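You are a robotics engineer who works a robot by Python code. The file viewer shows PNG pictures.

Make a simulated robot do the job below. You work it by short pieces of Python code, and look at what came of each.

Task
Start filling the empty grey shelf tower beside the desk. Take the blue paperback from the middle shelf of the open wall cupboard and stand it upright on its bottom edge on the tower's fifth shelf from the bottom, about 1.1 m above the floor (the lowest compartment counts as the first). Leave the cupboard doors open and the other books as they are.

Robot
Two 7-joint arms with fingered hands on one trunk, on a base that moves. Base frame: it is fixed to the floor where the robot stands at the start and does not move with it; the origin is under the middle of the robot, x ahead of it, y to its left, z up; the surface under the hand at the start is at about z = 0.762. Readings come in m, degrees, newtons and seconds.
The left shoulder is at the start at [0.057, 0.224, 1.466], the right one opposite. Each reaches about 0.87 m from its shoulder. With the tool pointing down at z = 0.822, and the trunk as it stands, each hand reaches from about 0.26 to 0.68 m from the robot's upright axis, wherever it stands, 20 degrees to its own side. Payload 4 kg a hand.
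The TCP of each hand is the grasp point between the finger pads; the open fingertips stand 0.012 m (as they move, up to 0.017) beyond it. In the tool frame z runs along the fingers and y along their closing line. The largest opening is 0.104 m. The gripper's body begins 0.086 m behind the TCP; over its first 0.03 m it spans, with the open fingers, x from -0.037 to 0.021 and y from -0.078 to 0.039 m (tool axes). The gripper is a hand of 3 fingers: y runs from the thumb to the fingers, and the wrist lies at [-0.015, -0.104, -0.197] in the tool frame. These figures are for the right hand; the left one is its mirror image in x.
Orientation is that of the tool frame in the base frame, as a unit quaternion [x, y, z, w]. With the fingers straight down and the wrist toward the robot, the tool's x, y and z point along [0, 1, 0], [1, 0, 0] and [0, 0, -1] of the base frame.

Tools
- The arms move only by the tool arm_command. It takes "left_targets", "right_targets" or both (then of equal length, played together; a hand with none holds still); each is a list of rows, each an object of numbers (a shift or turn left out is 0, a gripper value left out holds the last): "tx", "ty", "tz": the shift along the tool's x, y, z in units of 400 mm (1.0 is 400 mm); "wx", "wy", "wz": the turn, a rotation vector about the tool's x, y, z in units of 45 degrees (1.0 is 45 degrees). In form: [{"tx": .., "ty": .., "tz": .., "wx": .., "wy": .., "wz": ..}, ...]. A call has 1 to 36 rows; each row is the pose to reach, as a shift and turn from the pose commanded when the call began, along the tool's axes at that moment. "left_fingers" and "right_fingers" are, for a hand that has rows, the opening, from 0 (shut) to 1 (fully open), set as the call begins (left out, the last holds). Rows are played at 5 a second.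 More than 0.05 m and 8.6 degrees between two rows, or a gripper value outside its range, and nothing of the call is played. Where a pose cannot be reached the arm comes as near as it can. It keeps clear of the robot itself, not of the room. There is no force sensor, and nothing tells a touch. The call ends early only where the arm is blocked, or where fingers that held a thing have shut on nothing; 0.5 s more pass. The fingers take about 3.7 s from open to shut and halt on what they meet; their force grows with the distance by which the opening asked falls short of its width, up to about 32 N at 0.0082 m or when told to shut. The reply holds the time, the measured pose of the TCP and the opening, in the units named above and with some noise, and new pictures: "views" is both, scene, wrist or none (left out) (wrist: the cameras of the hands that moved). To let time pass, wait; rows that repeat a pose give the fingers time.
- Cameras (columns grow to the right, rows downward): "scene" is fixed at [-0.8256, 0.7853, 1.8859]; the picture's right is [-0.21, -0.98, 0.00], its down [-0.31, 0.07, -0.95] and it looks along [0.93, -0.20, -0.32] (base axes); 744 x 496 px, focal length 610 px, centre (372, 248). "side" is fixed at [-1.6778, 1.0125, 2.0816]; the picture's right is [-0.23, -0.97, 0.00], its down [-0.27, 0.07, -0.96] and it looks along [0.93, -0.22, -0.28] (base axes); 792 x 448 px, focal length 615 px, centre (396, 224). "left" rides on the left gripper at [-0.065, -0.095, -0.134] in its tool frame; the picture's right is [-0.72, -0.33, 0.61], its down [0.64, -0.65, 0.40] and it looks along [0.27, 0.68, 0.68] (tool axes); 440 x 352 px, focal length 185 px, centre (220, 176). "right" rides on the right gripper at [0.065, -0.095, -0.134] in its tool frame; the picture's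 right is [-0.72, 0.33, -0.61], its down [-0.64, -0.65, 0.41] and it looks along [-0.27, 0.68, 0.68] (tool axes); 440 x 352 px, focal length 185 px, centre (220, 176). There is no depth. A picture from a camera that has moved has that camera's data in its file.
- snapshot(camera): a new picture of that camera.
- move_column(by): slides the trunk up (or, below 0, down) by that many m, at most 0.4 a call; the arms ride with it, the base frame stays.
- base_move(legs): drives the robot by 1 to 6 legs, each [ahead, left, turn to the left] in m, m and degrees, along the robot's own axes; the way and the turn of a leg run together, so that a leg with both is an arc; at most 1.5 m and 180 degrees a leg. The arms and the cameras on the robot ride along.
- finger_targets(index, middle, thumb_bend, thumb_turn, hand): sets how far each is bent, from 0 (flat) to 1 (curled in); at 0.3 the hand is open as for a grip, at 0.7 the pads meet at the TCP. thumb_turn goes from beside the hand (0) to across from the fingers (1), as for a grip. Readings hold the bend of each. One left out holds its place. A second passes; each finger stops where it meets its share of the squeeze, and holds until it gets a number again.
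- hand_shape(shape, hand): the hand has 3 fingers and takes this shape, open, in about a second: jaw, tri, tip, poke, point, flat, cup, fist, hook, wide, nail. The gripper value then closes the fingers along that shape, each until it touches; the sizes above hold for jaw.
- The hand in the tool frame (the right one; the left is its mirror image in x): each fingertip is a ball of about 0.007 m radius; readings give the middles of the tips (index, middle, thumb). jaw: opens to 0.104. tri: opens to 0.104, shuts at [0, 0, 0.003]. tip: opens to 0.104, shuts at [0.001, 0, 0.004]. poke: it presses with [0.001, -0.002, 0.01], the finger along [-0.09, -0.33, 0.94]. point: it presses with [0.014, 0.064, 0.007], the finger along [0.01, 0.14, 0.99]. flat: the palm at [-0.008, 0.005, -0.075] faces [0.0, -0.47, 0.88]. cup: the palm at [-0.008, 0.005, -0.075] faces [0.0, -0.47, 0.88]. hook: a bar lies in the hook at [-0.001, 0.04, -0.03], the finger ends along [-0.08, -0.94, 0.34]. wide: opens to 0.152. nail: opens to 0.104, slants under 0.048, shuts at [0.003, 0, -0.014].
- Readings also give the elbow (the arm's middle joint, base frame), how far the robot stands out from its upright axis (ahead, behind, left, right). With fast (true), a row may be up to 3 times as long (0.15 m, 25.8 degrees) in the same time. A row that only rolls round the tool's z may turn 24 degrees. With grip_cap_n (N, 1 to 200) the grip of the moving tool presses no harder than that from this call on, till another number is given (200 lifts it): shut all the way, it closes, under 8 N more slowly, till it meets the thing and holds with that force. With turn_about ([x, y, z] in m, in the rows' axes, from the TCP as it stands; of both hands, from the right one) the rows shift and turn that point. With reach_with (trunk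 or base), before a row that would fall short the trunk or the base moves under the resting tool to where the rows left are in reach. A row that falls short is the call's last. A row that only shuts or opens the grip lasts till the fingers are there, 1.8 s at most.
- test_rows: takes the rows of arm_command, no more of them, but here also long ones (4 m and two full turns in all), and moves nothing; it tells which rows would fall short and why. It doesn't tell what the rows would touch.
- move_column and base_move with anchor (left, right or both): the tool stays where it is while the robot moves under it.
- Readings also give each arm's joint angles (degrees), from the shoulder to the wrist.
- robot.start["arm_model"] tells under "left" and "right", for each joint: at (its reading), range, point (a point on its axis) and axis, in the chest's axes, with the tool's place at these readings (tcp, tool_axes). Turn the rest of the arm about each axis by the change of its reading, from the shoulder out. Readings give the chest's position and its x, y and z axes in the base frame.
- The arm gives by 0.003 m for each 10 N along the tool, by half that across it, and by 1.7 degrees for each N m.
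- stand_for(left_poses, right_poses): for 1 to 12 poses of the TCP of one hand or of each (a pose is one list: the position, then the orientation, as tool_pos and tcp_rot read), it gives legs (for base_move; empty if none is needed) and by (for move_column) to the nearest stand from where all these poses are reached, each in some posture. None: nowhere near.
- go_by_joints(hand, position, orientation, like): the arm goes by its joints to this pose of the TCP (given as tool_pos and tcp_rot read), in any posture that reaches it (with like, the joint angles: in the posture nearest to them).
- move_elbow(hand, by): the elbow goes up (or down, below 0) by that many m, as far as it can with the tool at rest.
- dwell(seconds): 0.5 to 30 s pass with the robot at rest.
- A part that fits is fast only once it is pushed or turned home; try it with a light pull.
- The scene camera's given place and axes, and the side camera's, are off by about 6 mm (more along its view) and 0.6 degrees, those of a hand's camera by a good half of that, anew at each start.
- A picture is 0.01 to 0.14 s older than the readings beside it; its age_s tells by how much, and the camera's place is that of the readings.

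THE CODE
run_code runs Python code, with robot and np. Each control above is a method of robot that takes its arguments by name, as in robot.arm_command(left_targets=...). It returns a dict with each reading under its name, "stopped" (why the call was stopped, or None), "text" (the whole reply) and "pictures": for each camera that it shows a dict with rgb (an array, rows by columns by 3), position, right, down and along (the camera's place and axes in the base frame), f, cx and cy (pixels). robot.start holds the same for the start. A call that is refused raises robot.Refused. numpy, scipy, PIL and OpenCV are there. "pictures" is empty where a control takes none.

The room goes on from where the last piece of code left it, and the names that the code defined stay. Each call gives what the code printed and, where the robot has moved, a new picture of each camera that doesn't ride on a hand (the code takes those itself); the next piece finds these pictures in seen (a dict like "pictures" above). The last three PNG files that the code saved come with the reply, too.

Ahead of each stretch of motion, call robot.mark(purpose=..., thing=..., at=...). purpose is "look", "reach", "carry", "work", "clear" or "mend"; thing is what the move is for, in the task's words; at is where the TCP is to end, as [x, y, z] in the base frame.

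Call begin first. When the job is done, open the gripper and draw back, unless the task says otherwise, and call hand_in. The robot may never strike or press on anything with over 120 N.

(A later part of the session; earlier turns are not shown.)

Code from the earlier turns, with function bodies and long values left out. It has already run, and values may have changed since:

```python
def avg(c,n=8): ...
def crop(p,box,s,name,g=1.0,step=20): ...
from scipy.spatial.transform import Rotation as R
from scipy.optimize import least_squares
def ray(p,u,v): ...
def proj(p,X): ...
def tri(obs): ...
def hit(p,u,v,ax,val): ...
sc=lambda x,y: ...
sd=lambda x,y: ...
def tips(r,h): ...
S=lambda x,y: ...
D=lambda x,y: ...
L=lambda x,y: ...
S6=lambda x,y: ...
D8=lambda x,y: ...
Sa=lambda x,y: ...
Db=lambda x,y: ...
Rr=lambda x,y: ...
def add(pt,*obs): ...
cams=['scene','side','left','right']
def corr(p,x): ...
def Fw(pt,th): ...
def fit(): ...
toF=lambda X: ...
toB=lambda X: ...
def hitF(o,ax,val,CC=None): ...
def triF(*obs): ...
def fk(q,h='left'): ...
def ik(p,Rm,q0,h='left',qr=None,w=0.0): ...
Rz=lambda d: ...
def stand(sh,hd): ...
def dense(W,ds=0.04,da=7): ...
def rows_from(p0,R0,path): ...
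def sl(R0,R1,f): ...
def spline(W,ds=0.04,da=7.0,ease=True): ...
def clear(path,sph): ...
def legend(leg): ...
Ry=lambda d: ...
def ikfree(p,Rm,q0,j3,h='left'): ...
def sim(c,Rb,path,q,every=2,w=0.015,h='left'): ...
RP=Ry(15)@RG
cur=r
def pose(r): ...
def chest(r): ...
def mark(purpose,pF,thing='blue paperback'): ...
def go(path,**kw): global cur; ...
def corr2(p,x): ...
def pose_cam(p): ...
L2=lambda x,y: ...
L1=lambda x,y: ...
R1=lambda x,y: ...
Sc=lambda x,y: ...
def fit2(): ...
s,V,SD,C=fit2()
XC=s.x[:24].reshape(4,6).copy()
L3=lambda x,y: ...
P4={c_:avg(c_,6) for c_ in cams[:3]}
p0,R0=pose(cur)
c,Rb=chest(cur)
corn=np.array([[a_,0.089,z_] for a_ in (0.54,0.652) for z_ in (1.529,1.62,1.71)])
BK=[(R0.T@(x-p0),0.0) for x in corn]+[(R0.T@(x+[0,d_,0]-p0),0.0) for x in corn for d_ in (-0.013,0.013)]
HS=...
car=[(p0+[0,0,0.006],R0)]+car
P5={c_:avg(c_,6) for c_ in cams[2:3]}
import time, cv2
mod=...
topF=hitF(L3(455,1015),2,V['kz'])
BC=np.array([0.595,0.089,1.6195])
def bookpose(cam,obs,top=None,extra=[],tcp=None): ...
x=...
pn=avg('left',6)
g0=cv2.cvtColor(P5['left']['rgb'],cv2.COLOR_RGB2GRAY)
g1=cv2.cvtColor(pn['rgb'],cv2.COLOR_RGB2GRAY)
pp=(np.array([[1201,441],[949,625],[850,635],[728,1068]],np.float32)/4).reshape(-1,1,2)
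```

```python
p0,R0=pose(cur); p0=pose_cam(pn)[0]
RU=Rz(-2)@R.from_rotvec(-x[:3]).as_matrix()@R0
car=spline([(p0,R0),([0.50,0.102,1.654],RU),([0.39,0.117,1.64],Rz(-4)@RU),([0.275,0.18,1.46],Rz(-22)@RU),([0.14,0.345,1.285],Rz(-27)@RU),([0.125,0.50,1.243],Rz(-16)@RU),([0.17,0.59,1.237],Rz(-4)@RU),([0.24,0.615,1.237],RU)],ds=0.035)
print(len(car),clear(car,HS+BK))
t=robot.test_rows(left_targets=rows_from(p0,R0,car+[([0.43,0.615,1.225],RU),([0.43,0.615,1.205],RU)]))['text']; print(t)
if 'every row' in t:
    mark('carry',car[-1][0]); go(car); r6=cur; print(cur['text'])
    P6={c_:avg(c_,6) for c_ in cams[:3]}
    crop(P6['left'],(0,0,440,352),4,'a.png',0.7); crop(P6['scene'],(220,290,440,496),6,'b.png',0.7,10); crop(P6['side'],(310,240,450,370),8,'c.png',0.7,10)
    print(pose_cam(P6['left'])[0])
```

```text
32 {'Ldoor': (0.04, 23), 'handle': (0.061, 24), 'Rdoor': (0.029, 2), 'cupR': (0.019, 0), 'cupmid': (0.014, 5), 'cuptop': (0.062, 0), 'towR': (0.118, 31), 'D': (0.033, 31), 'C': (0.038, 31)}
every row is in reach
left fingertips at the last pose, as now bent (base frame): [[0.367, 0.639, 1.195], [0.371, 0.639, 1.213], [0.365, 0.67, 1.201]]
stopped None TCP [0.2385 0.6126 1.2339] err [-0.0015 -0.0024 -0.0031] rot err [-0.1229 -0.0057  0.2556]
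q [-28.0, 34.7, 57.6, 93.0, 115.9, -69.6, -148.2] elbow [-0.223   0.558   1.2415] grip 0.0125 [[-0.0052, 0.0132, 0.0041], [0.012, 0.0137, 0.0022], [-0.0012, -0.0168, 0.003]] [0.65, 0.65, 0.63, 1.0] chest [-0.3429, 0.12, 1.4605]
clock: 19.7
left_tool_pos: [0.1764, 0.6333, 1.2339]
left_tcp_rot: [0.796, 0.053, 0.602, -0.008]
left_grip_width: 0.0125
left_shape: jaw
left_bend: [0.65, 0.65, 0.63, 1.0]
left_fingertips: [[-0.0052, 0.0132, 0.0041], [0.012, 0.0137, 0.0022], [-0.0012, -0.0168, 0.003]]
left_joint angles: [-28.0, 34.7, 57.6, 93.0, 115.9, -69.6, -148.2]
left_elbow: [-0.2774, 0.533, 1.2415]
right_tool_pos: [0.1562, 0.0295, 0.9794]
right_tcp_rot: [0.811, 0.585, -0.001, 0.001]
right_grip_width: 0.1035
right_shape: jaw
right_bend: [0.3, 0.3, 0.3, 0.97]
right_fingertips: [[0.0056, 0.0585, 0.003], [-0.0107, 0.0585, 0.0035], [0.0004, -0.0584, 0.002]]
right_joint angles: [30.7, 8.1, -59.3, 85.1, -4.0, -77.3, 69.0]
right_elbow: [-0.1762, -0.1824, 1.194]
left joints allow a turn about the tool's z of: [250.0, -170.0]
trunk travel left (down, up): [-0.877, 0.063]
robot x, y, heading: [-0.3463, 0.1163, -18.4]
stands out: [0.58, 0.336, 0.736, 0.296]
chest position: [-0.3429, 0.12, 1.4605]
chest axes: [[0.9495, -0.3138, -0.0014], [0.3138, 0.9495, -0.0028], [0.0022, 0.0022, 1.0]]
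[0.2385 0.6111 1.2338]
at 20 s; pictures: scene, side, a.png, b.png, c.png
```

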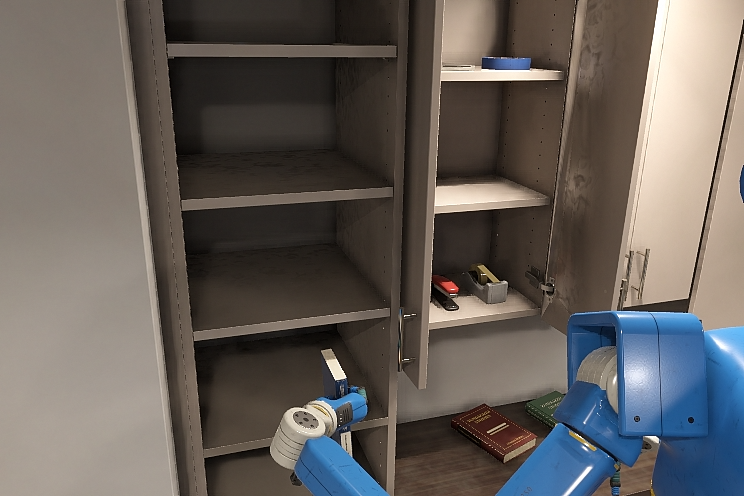

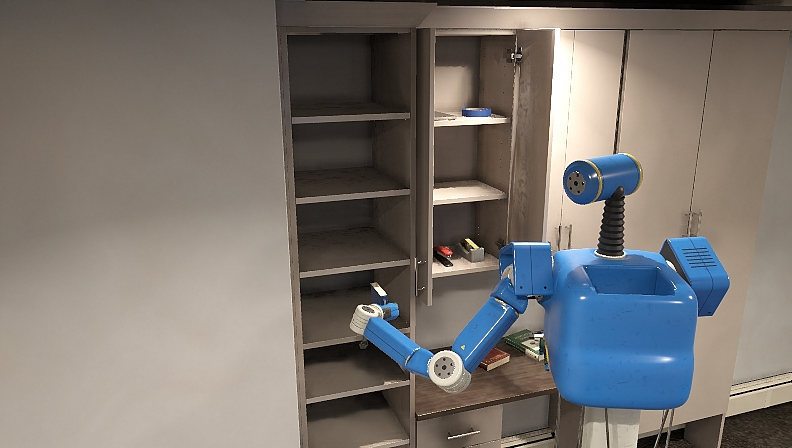

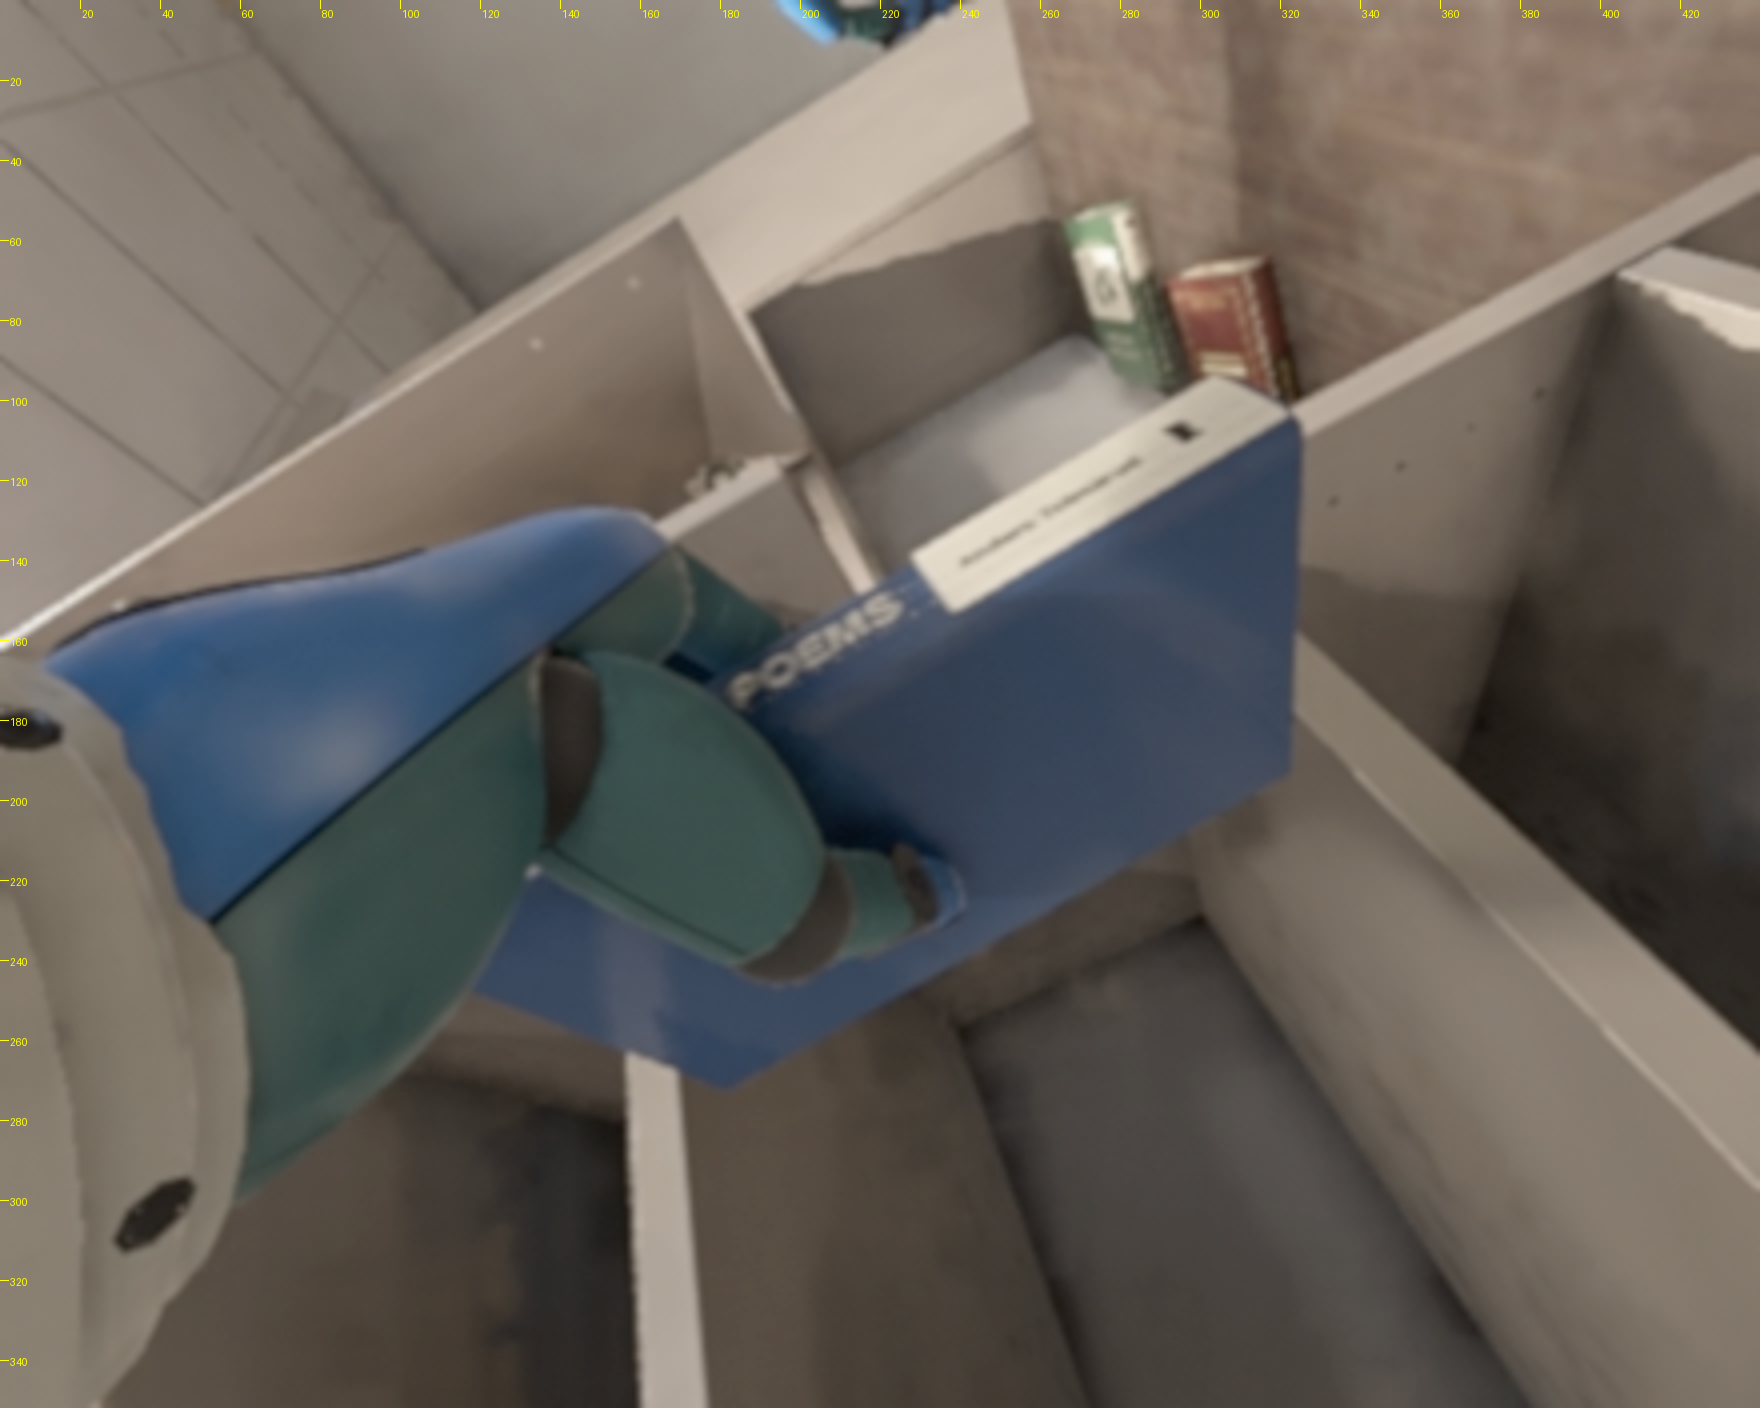

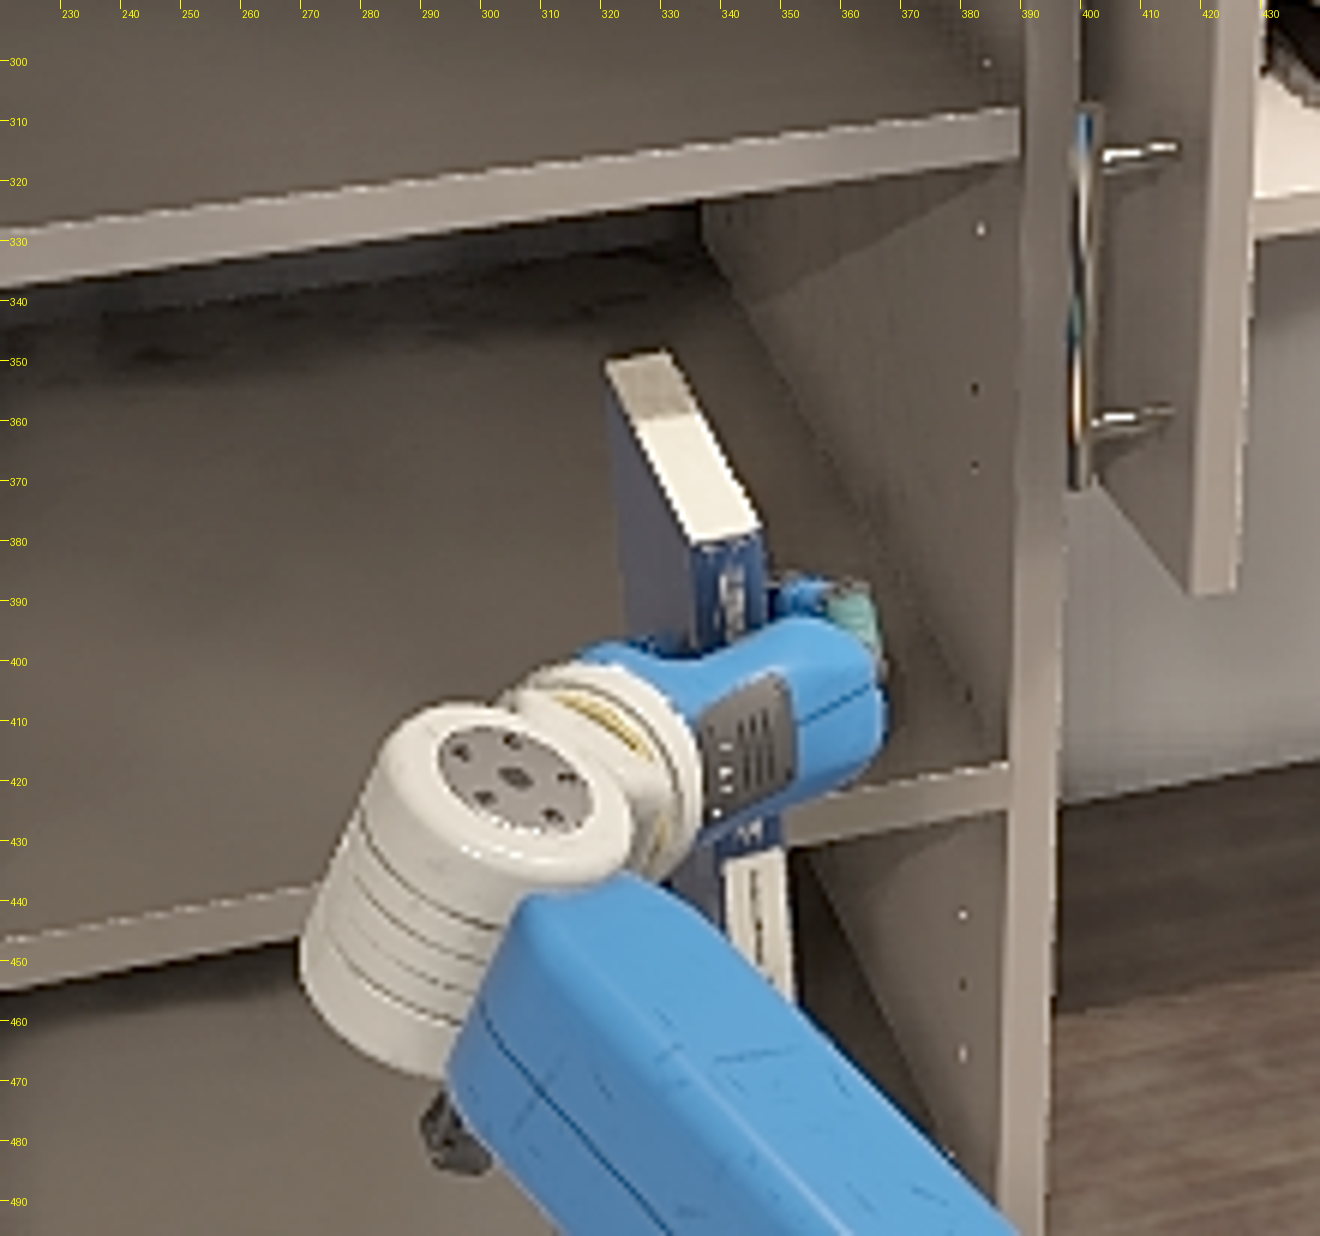

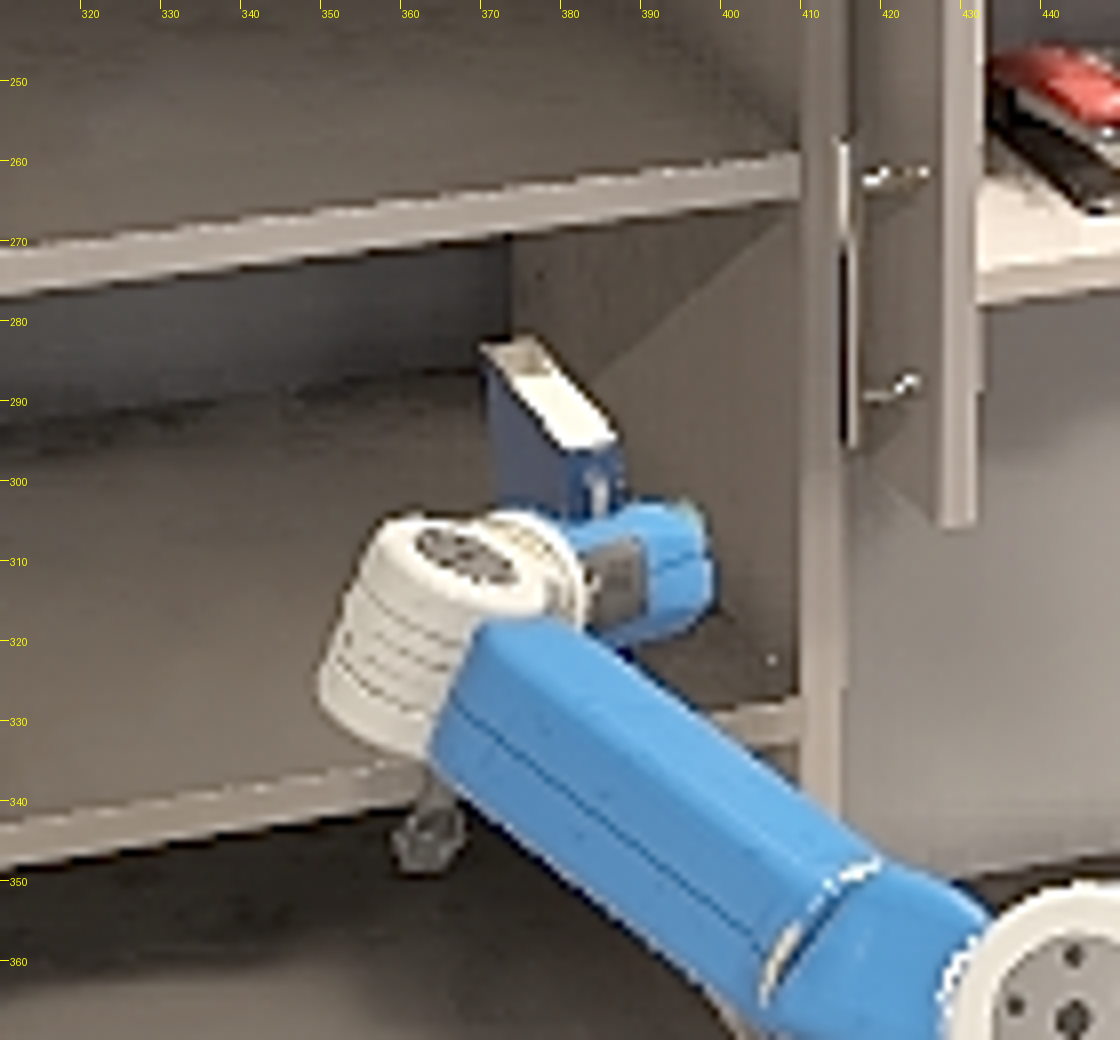

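```python
C['l6']=corr2(P6['left'],XC[2]); L6=lambda x,y:('l6',x/4,y/4)
pt,Rt=pose_cam(P6['left'])
ob=dict(logo=(1183,431),labL=(953,614),FLb=(1294,409),FRb=(1217,374),BLb=(1291,772),BLt=(725,1090))
x6,e=bookpose(C['l6'],ob,(472,993),tcp=pt); print(np.degrees(x6[:3]),x6[3:],x6[3:]-pt,e)
Tb=lambda x,X:R.from_rotvec(x[:3]).apply(np.array(X)-BC)+x[3:]
S7=lambda x,y:np.array([220+x/6,290+y/6])
FLt=mod['FLb']+[0,0,0.181]; FRt=mod['FRb']+[0,0,0.181]
ex=[(mod['BLt'],C['scene'],S7(604,360)),(FLt,C['scene'],S7(693,544)),(mod['labL'],C['scene'],S7(723,860))]
for X,cm,uv in ex: print(proj(cm,toB(Tb(x6,X)))-uv)
x6b,e=bookpose(C['l6'],ob,(472,993),ex,tcp=pt); print(np.degrees(x6b[:3]),x6b[3:]-pt,e)
print('corners',Tb(x6,[mod['FLb'],mod['FRb'],mod['BLb'],mod['BLt'],FLt]))
print('shelf D edge',[hitF(L6(*uv),0,V['af']) for uv in [(1300,714),(1500,918),(1758,1184)]])
print('shelf D back',hitF(L6(1203,915),0,V['ab']),hitF(L6(1530,1400),0,V['ab']))
print('shelf C under',[hitF(L6(*uv),0,V['af']) for uv in [(678,1075),(708,1400)]])
print('E corner',hitF(L6(1618,273),0,V['af']))
```

```text
[-4.2222 -1.172  -1.7085] [0.2376 0.6085 1.2248] [-0.0009 -0.0026 -0.0091] [-0.4 -0.5 -0.  -0.2 -0.3  1.2  0.6 -0.7  0.  -0.2  0.1  0.3 -0.1]
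[ 1.8688 -1.489 ]
[ 3.1789 -2.5632]
[ 2.49   -1.7505]
[-4.8868 -1.4571 -1.9042] [-0.0011 -0.0021 -0.0094] [ 0.2 -0.7  1.1 -0.3  0.2  0.9  0.9 -0.9 -0.3 -0.6  0.2  1.4  1.4  1.2 -1.1  2.3 -1.9  2.3 -1.4]
corners [[0.184  0.6102 1.1329]
 [0.1828 0.5917 1.1343]
 [0.2956 0.6138 1.1348]
 [0.2915 0.6267 1.3153]
 [0.1805 0.6236 1.3134]]
shelf D edge [array([0.3223, 0.5851, 1.1113]), array([0.3223, 0.6606, 1.1112]), array([0.3223, 0.7206, 1.1116])]
shelf D back [0.7481 0.479  1.115 ] [0.7481 0.7874 1.113 ]
shelf C under [array([0.3223, 0.6017, 1.3498]), array([0.3223, 0.6859, 1.3497])]
E corner [0.3223 0.4762 0.9002]
at 20 s; pictures: none, as the robot has not moved
```

```python
pn=avg('left',6)
g0=cv2.cvtColor(P6['left']['rgb'],cv2.COLOR_RGB2GRAY); g1=cv2.cvtColor(pn['rgb'],cv2.COLOR_RGB2GRAY)
pp=(np.array([[1183,431],[953,614],[850,635],[725,1090]],np.float32)/4).reshape(-1,1,2)
fl=(cv2.calcOpticalFlowPyrLK(g0,g1,pp,None,winSize=(13,13))[0]-pp).reshape(-1,2); print(fl)
p0,R0=pose(cur)
RU2=R.from_rotvec(-x6[:3]*[0.95,1,0]).as_matrix()@R0
zT=V['zD']+0.0904+0.0092
path=spline([(p0,R0),([0.33,0.615,1.233],RU2),([0.405,0.615,1.229],RU2),([0.43,0.615,zT+0.005],RU2)],ds=0.024)
t=robot.test_rows(left_targets=rows_from(p0,R0,path+[([0.43,0.615,zT-0.005],R.from_euler('x',3,degrees=True).as_matrix()@RU2)]))['text']; print(t)
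if 'every row' in t and abs(fl).max()<1.5:
    mark('carry',[0.43,0.615,zT]); go(path); r7=cur
    P7={c_:avg(c_,6) for c_ in cams[:3]}
    crop(P7['left'],(0,0,440,352),4,'a.png',0.7); crop(P7['scene'],(220,290,440,496),6,'b.png',0.7,10)
    print(pose_cam(P7['left'])[0])
```

```text
[[-0.0444 -0.0114]
 [ 0.0409 -0.128 ]
 [ 0.0228 -0.0705]
 [ 0.2447  0.6316]]
every row is in reach
left fingertips at the last pose, as now bent (base frame): [[0.37, 0.641, 1.2], [0.375, 0.64, 1.216], [0.368, 0.671, 1.206]]
stopped None TCP [0.4292 0.6147 1.2159] err [-0.0008 -0.0003  0.    ] rot err [-0.2003  0.1681 -0.2287]
q [3.1, 52.7, 40.6, 54.3, 107.2, -68.1, -158.0] elbow [-0.0371  0.5545  1.287 ] grip 0.0119 [[-0.0052, 0.0132, 0.0041], [0.011, 0.0144, 0.0036], [0.0003, -0.0169, 0.0033]] [0.65, 0.65, 0.63, 1.0] chest [-0.3427, 0.119, 1.4605]
[0.4284 0.6127 1.2167]
at 22 s; pictures: scene, side, a.png, b.png
```

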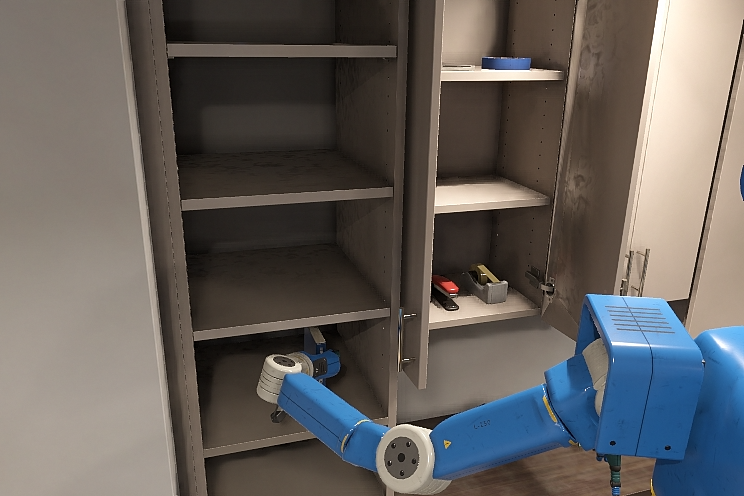

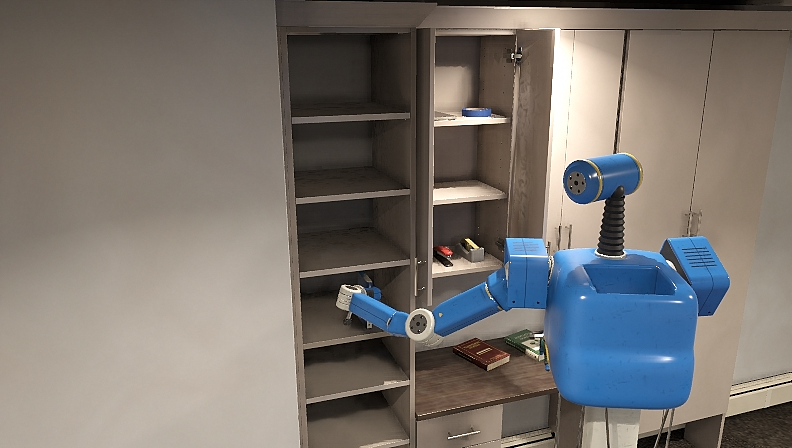

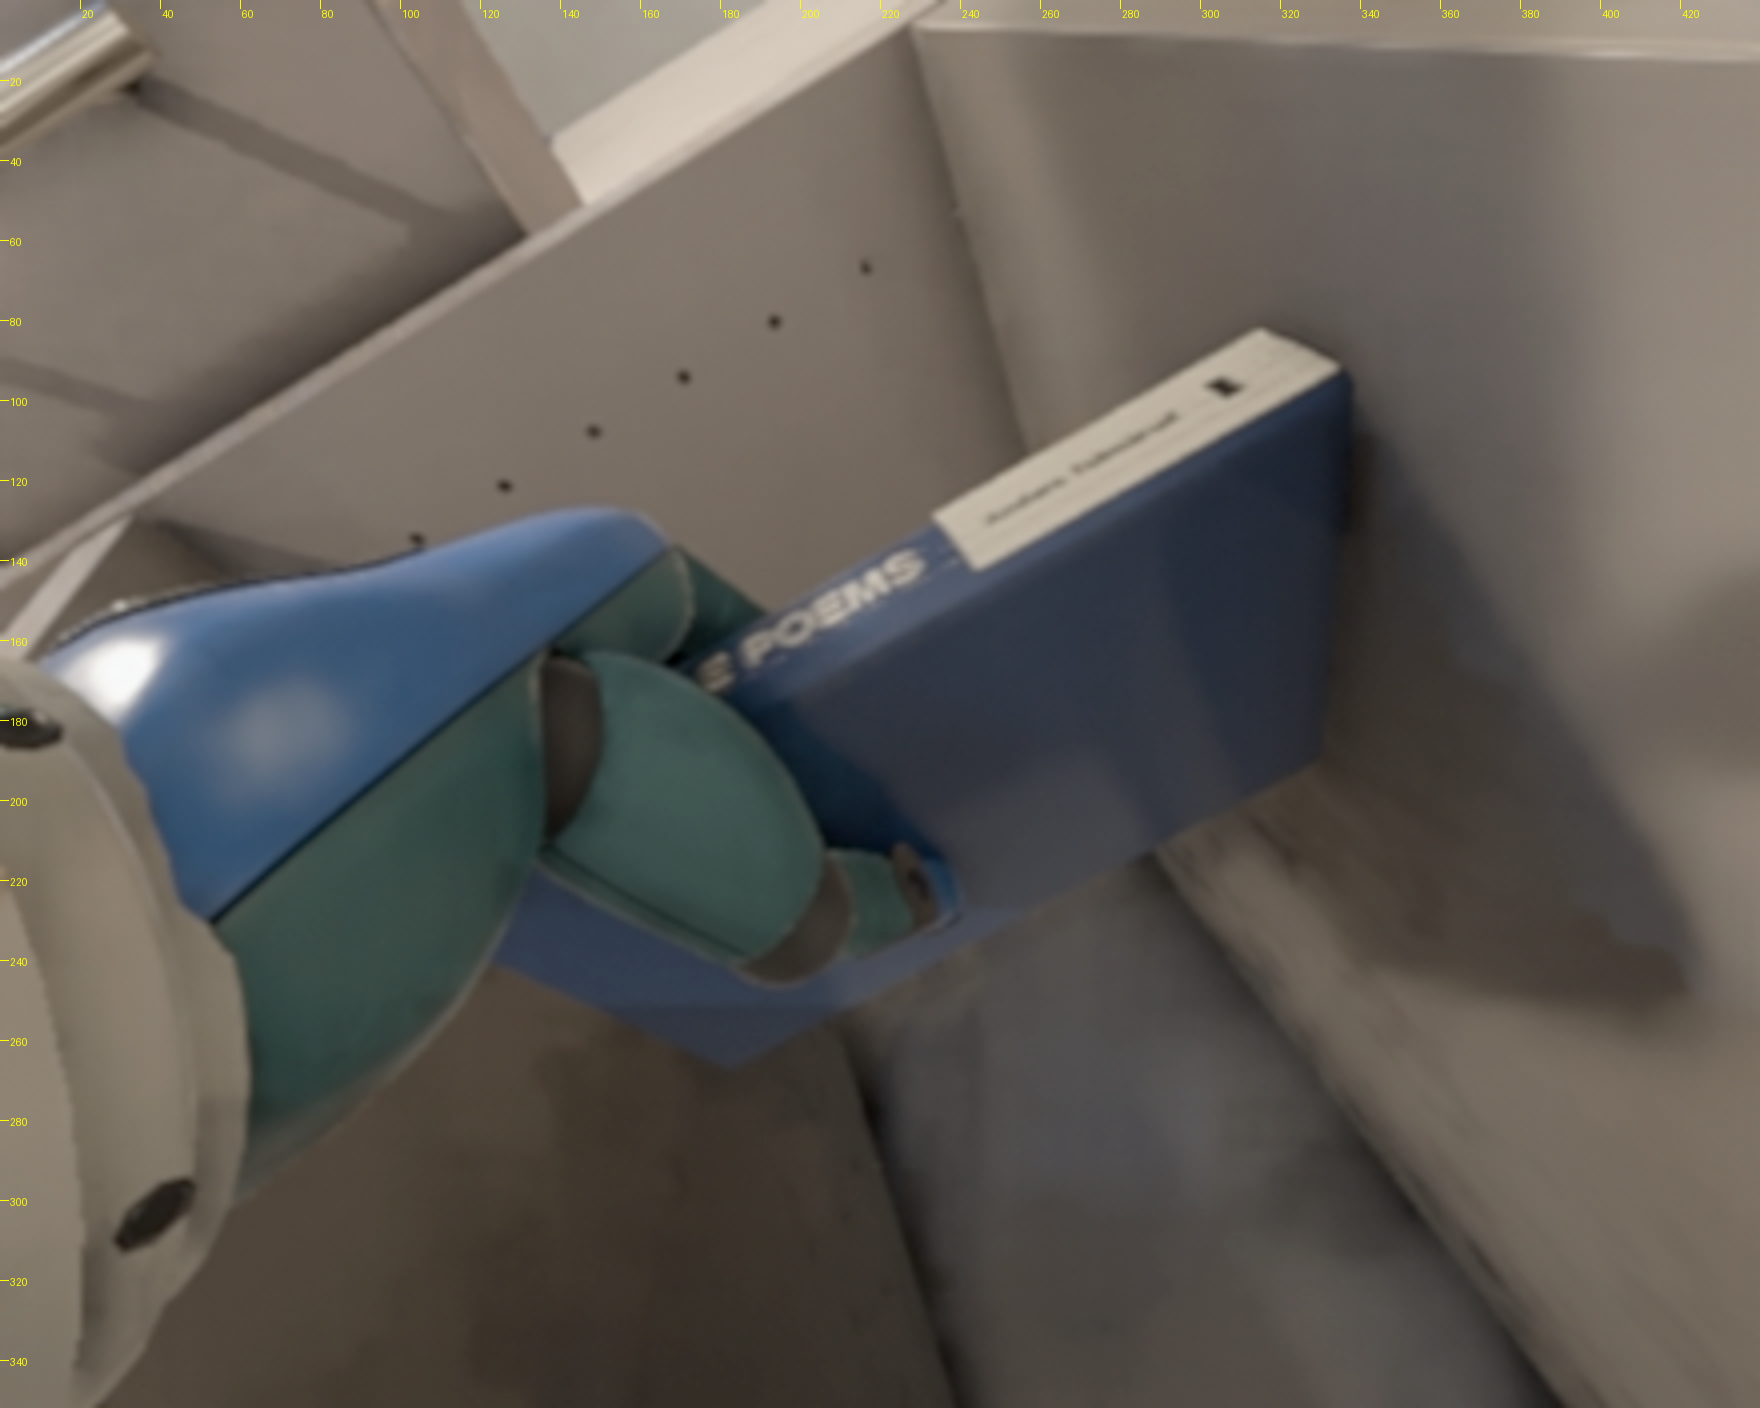

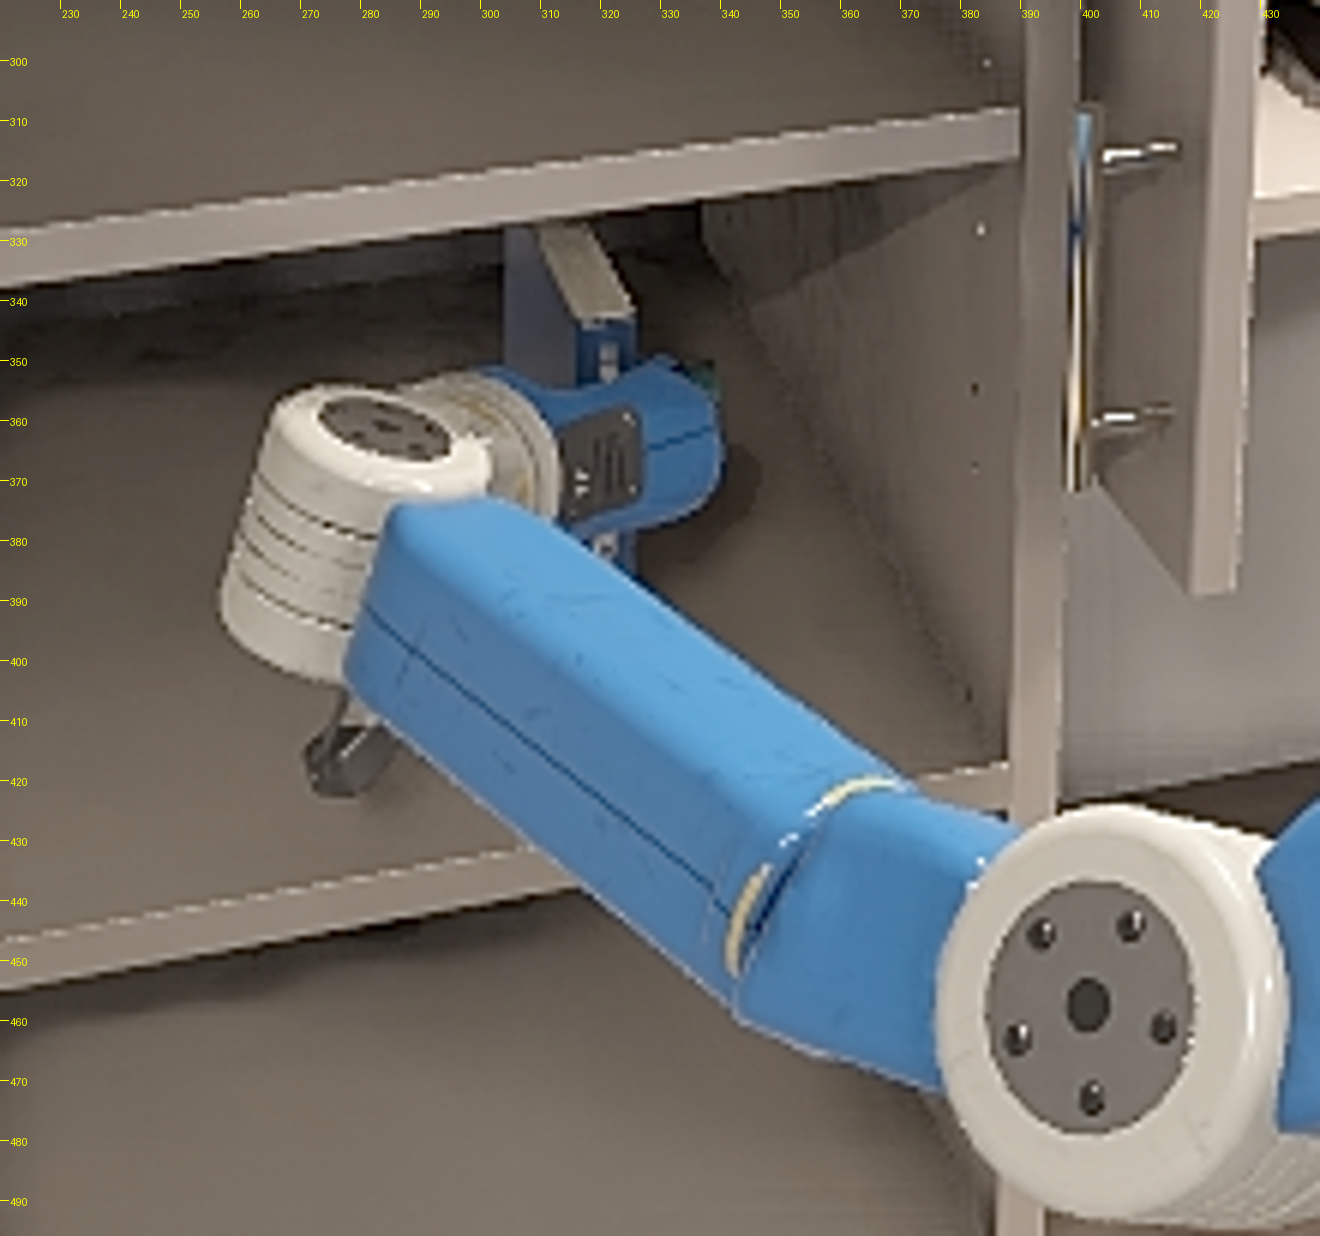

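```python
C['l7']=corr2(P7['left'],XC[2]); L7=lambda x,y:('l7',x/4,y/4)
pt,Rt=pose_cam(P7['left'])
ob7=dict(logo=(1224,387),labL=(976,572),FLb=(1343,368),FRb=(1261,326),BLb=(1322,760),BLt=(728,1071))
x7,e=bookpose(C['l7'],ob7,(495,963),tcp=pt); print(np.degrees(x7[:3]),x7[3:],x7[3:]-pt,e)
print('corners',Tb(x7,[mod['FLb'],mod['FRb'],mod['BLb'],mod['BLt'],FLt]))
print('shelf',hitF(L7(915,27),0,V['af']),hitF(L7(915,27),1,V['br']),hitF(L7(1750,60),2,V['zD']),hitF(L7(1030,450),1,V['br']))
for u in [(577,322),(577,385),(636,320),(636,560)]: print(hitF(('scene',*S7(*u)),0,0.375))
pn=avg('left',6)
g0=cv2.cvtColor(P7['left']['rgb'],cv2.COLOR_RGB2GRAY); g1=cv2.cvtColor(pn['rgb'],cv2.COLOR_RGB2GRAY)
pp=(np.array(list(ob7.values()),np.float32)/4).reshape(-1,1,2)
fl=(cv2.calcOpticalFlowPyrLK(g0,g1,pp,None,winSize=(13,13))[0]-pp).reshape(-1,2); print(fl)
```

```text
[ 1.2965  0.0105 -1.12  ] [0.4211 0.6113 1.2014] [-0.0073 -0.0014 -0.0154] [-0.4 -0.5  0.1 -0.1 -0.2  0.2  0.6  0.3 -0.   0.1  0.2 -0.2  0.2]
corners [[0.3657 0.6212 1.1112]
 [0.3647 0.6027 1.1108]
 [0.4773 0.6259 1.1113]
 [0.4767 0.6213 1.2922]
 [0.3657 0.6171 1.2921]]
shelf [0.3223 0.4826 1.1137] [0.323  0.4785 1.1122] [0.3239 0.6603 1.1113] [0.4503 0.4785 1.1123]
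[0.375  0.621  1.2823]
[0.375  0.6214 1.2578]
[0.375 0.6   1.28 ]
[0.375  0.6011 1.1841]
[[ 0.017   0.0032]
 [-0.0351  0.1293]
 [ 0.0718  0.0088]
 [ 0.0451 -0.0967]
 [-0.0627 -0.5383]
 [-0.9554  0.4041]]
at 22 s; pictures: none, as the robot has not moved
```

```python
p0,R0=pose(cur)
pe=p0+[0,0.0017,-0.0012]
mark('carry',pe); go([(pe,R0)])
p0,R0=pose(cur)
mark('clear',p0); go([(p0,R0)],left_fingers=0.6); r8=cur
P8={c_:avg(c_,6) for c_ in cams[:3]}
crop(P8['left'],(0,0,440,352),4,'a.png',0.7); crop(P8['scene'],(220,290,440,496),6,'b.png',0.7,10)
print(pose_cam(P8['left'])[0])
```

```text
stopped None TCP [0.4283 0.6153 1.2157] err [-0.0009 -0.0011  0.001 ] rot err [0. 0. 0.]
q [3.2, 52.9, 40.7, 53.8, 107.2, -68.4, -158.2] elbow [-0.0343  0.5588  1.2876] grip 0.0119 [[-0.0052, 0.0132, 0.0041], [0.011, 0.0144, 0.0036], [-0.0009, -0.0168, 0.0026]] [0.65, 0.65, 0.63, 1.0] chest [-0.3427, 0.119, 1.4605]
stopped None TCP [0.4284 0.6157 1.2145] err [ 0.0001  0.0004 -0.0012] rot err [-0.1631 -0.0594  0.0281]
q [3.3, 52.8, 40.7, 53.7, 107.2, -68.3, -158.3] elbow [-0.0356  0.5557  1.2862] grip 0.0618 [[-0.0061, 0.0383, 0.0036], [0.0109, 0.0378, 0.0041], [-0.0001, -0.0402, 0.0032]] [0.46, 0.46, 0.47, 1.0] chest [-0.3425, 0.1189, 1.4605]
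[0.428  0.6142 1.215 ]
at 25 s; pictures: scene, side, a.png, b.png
```

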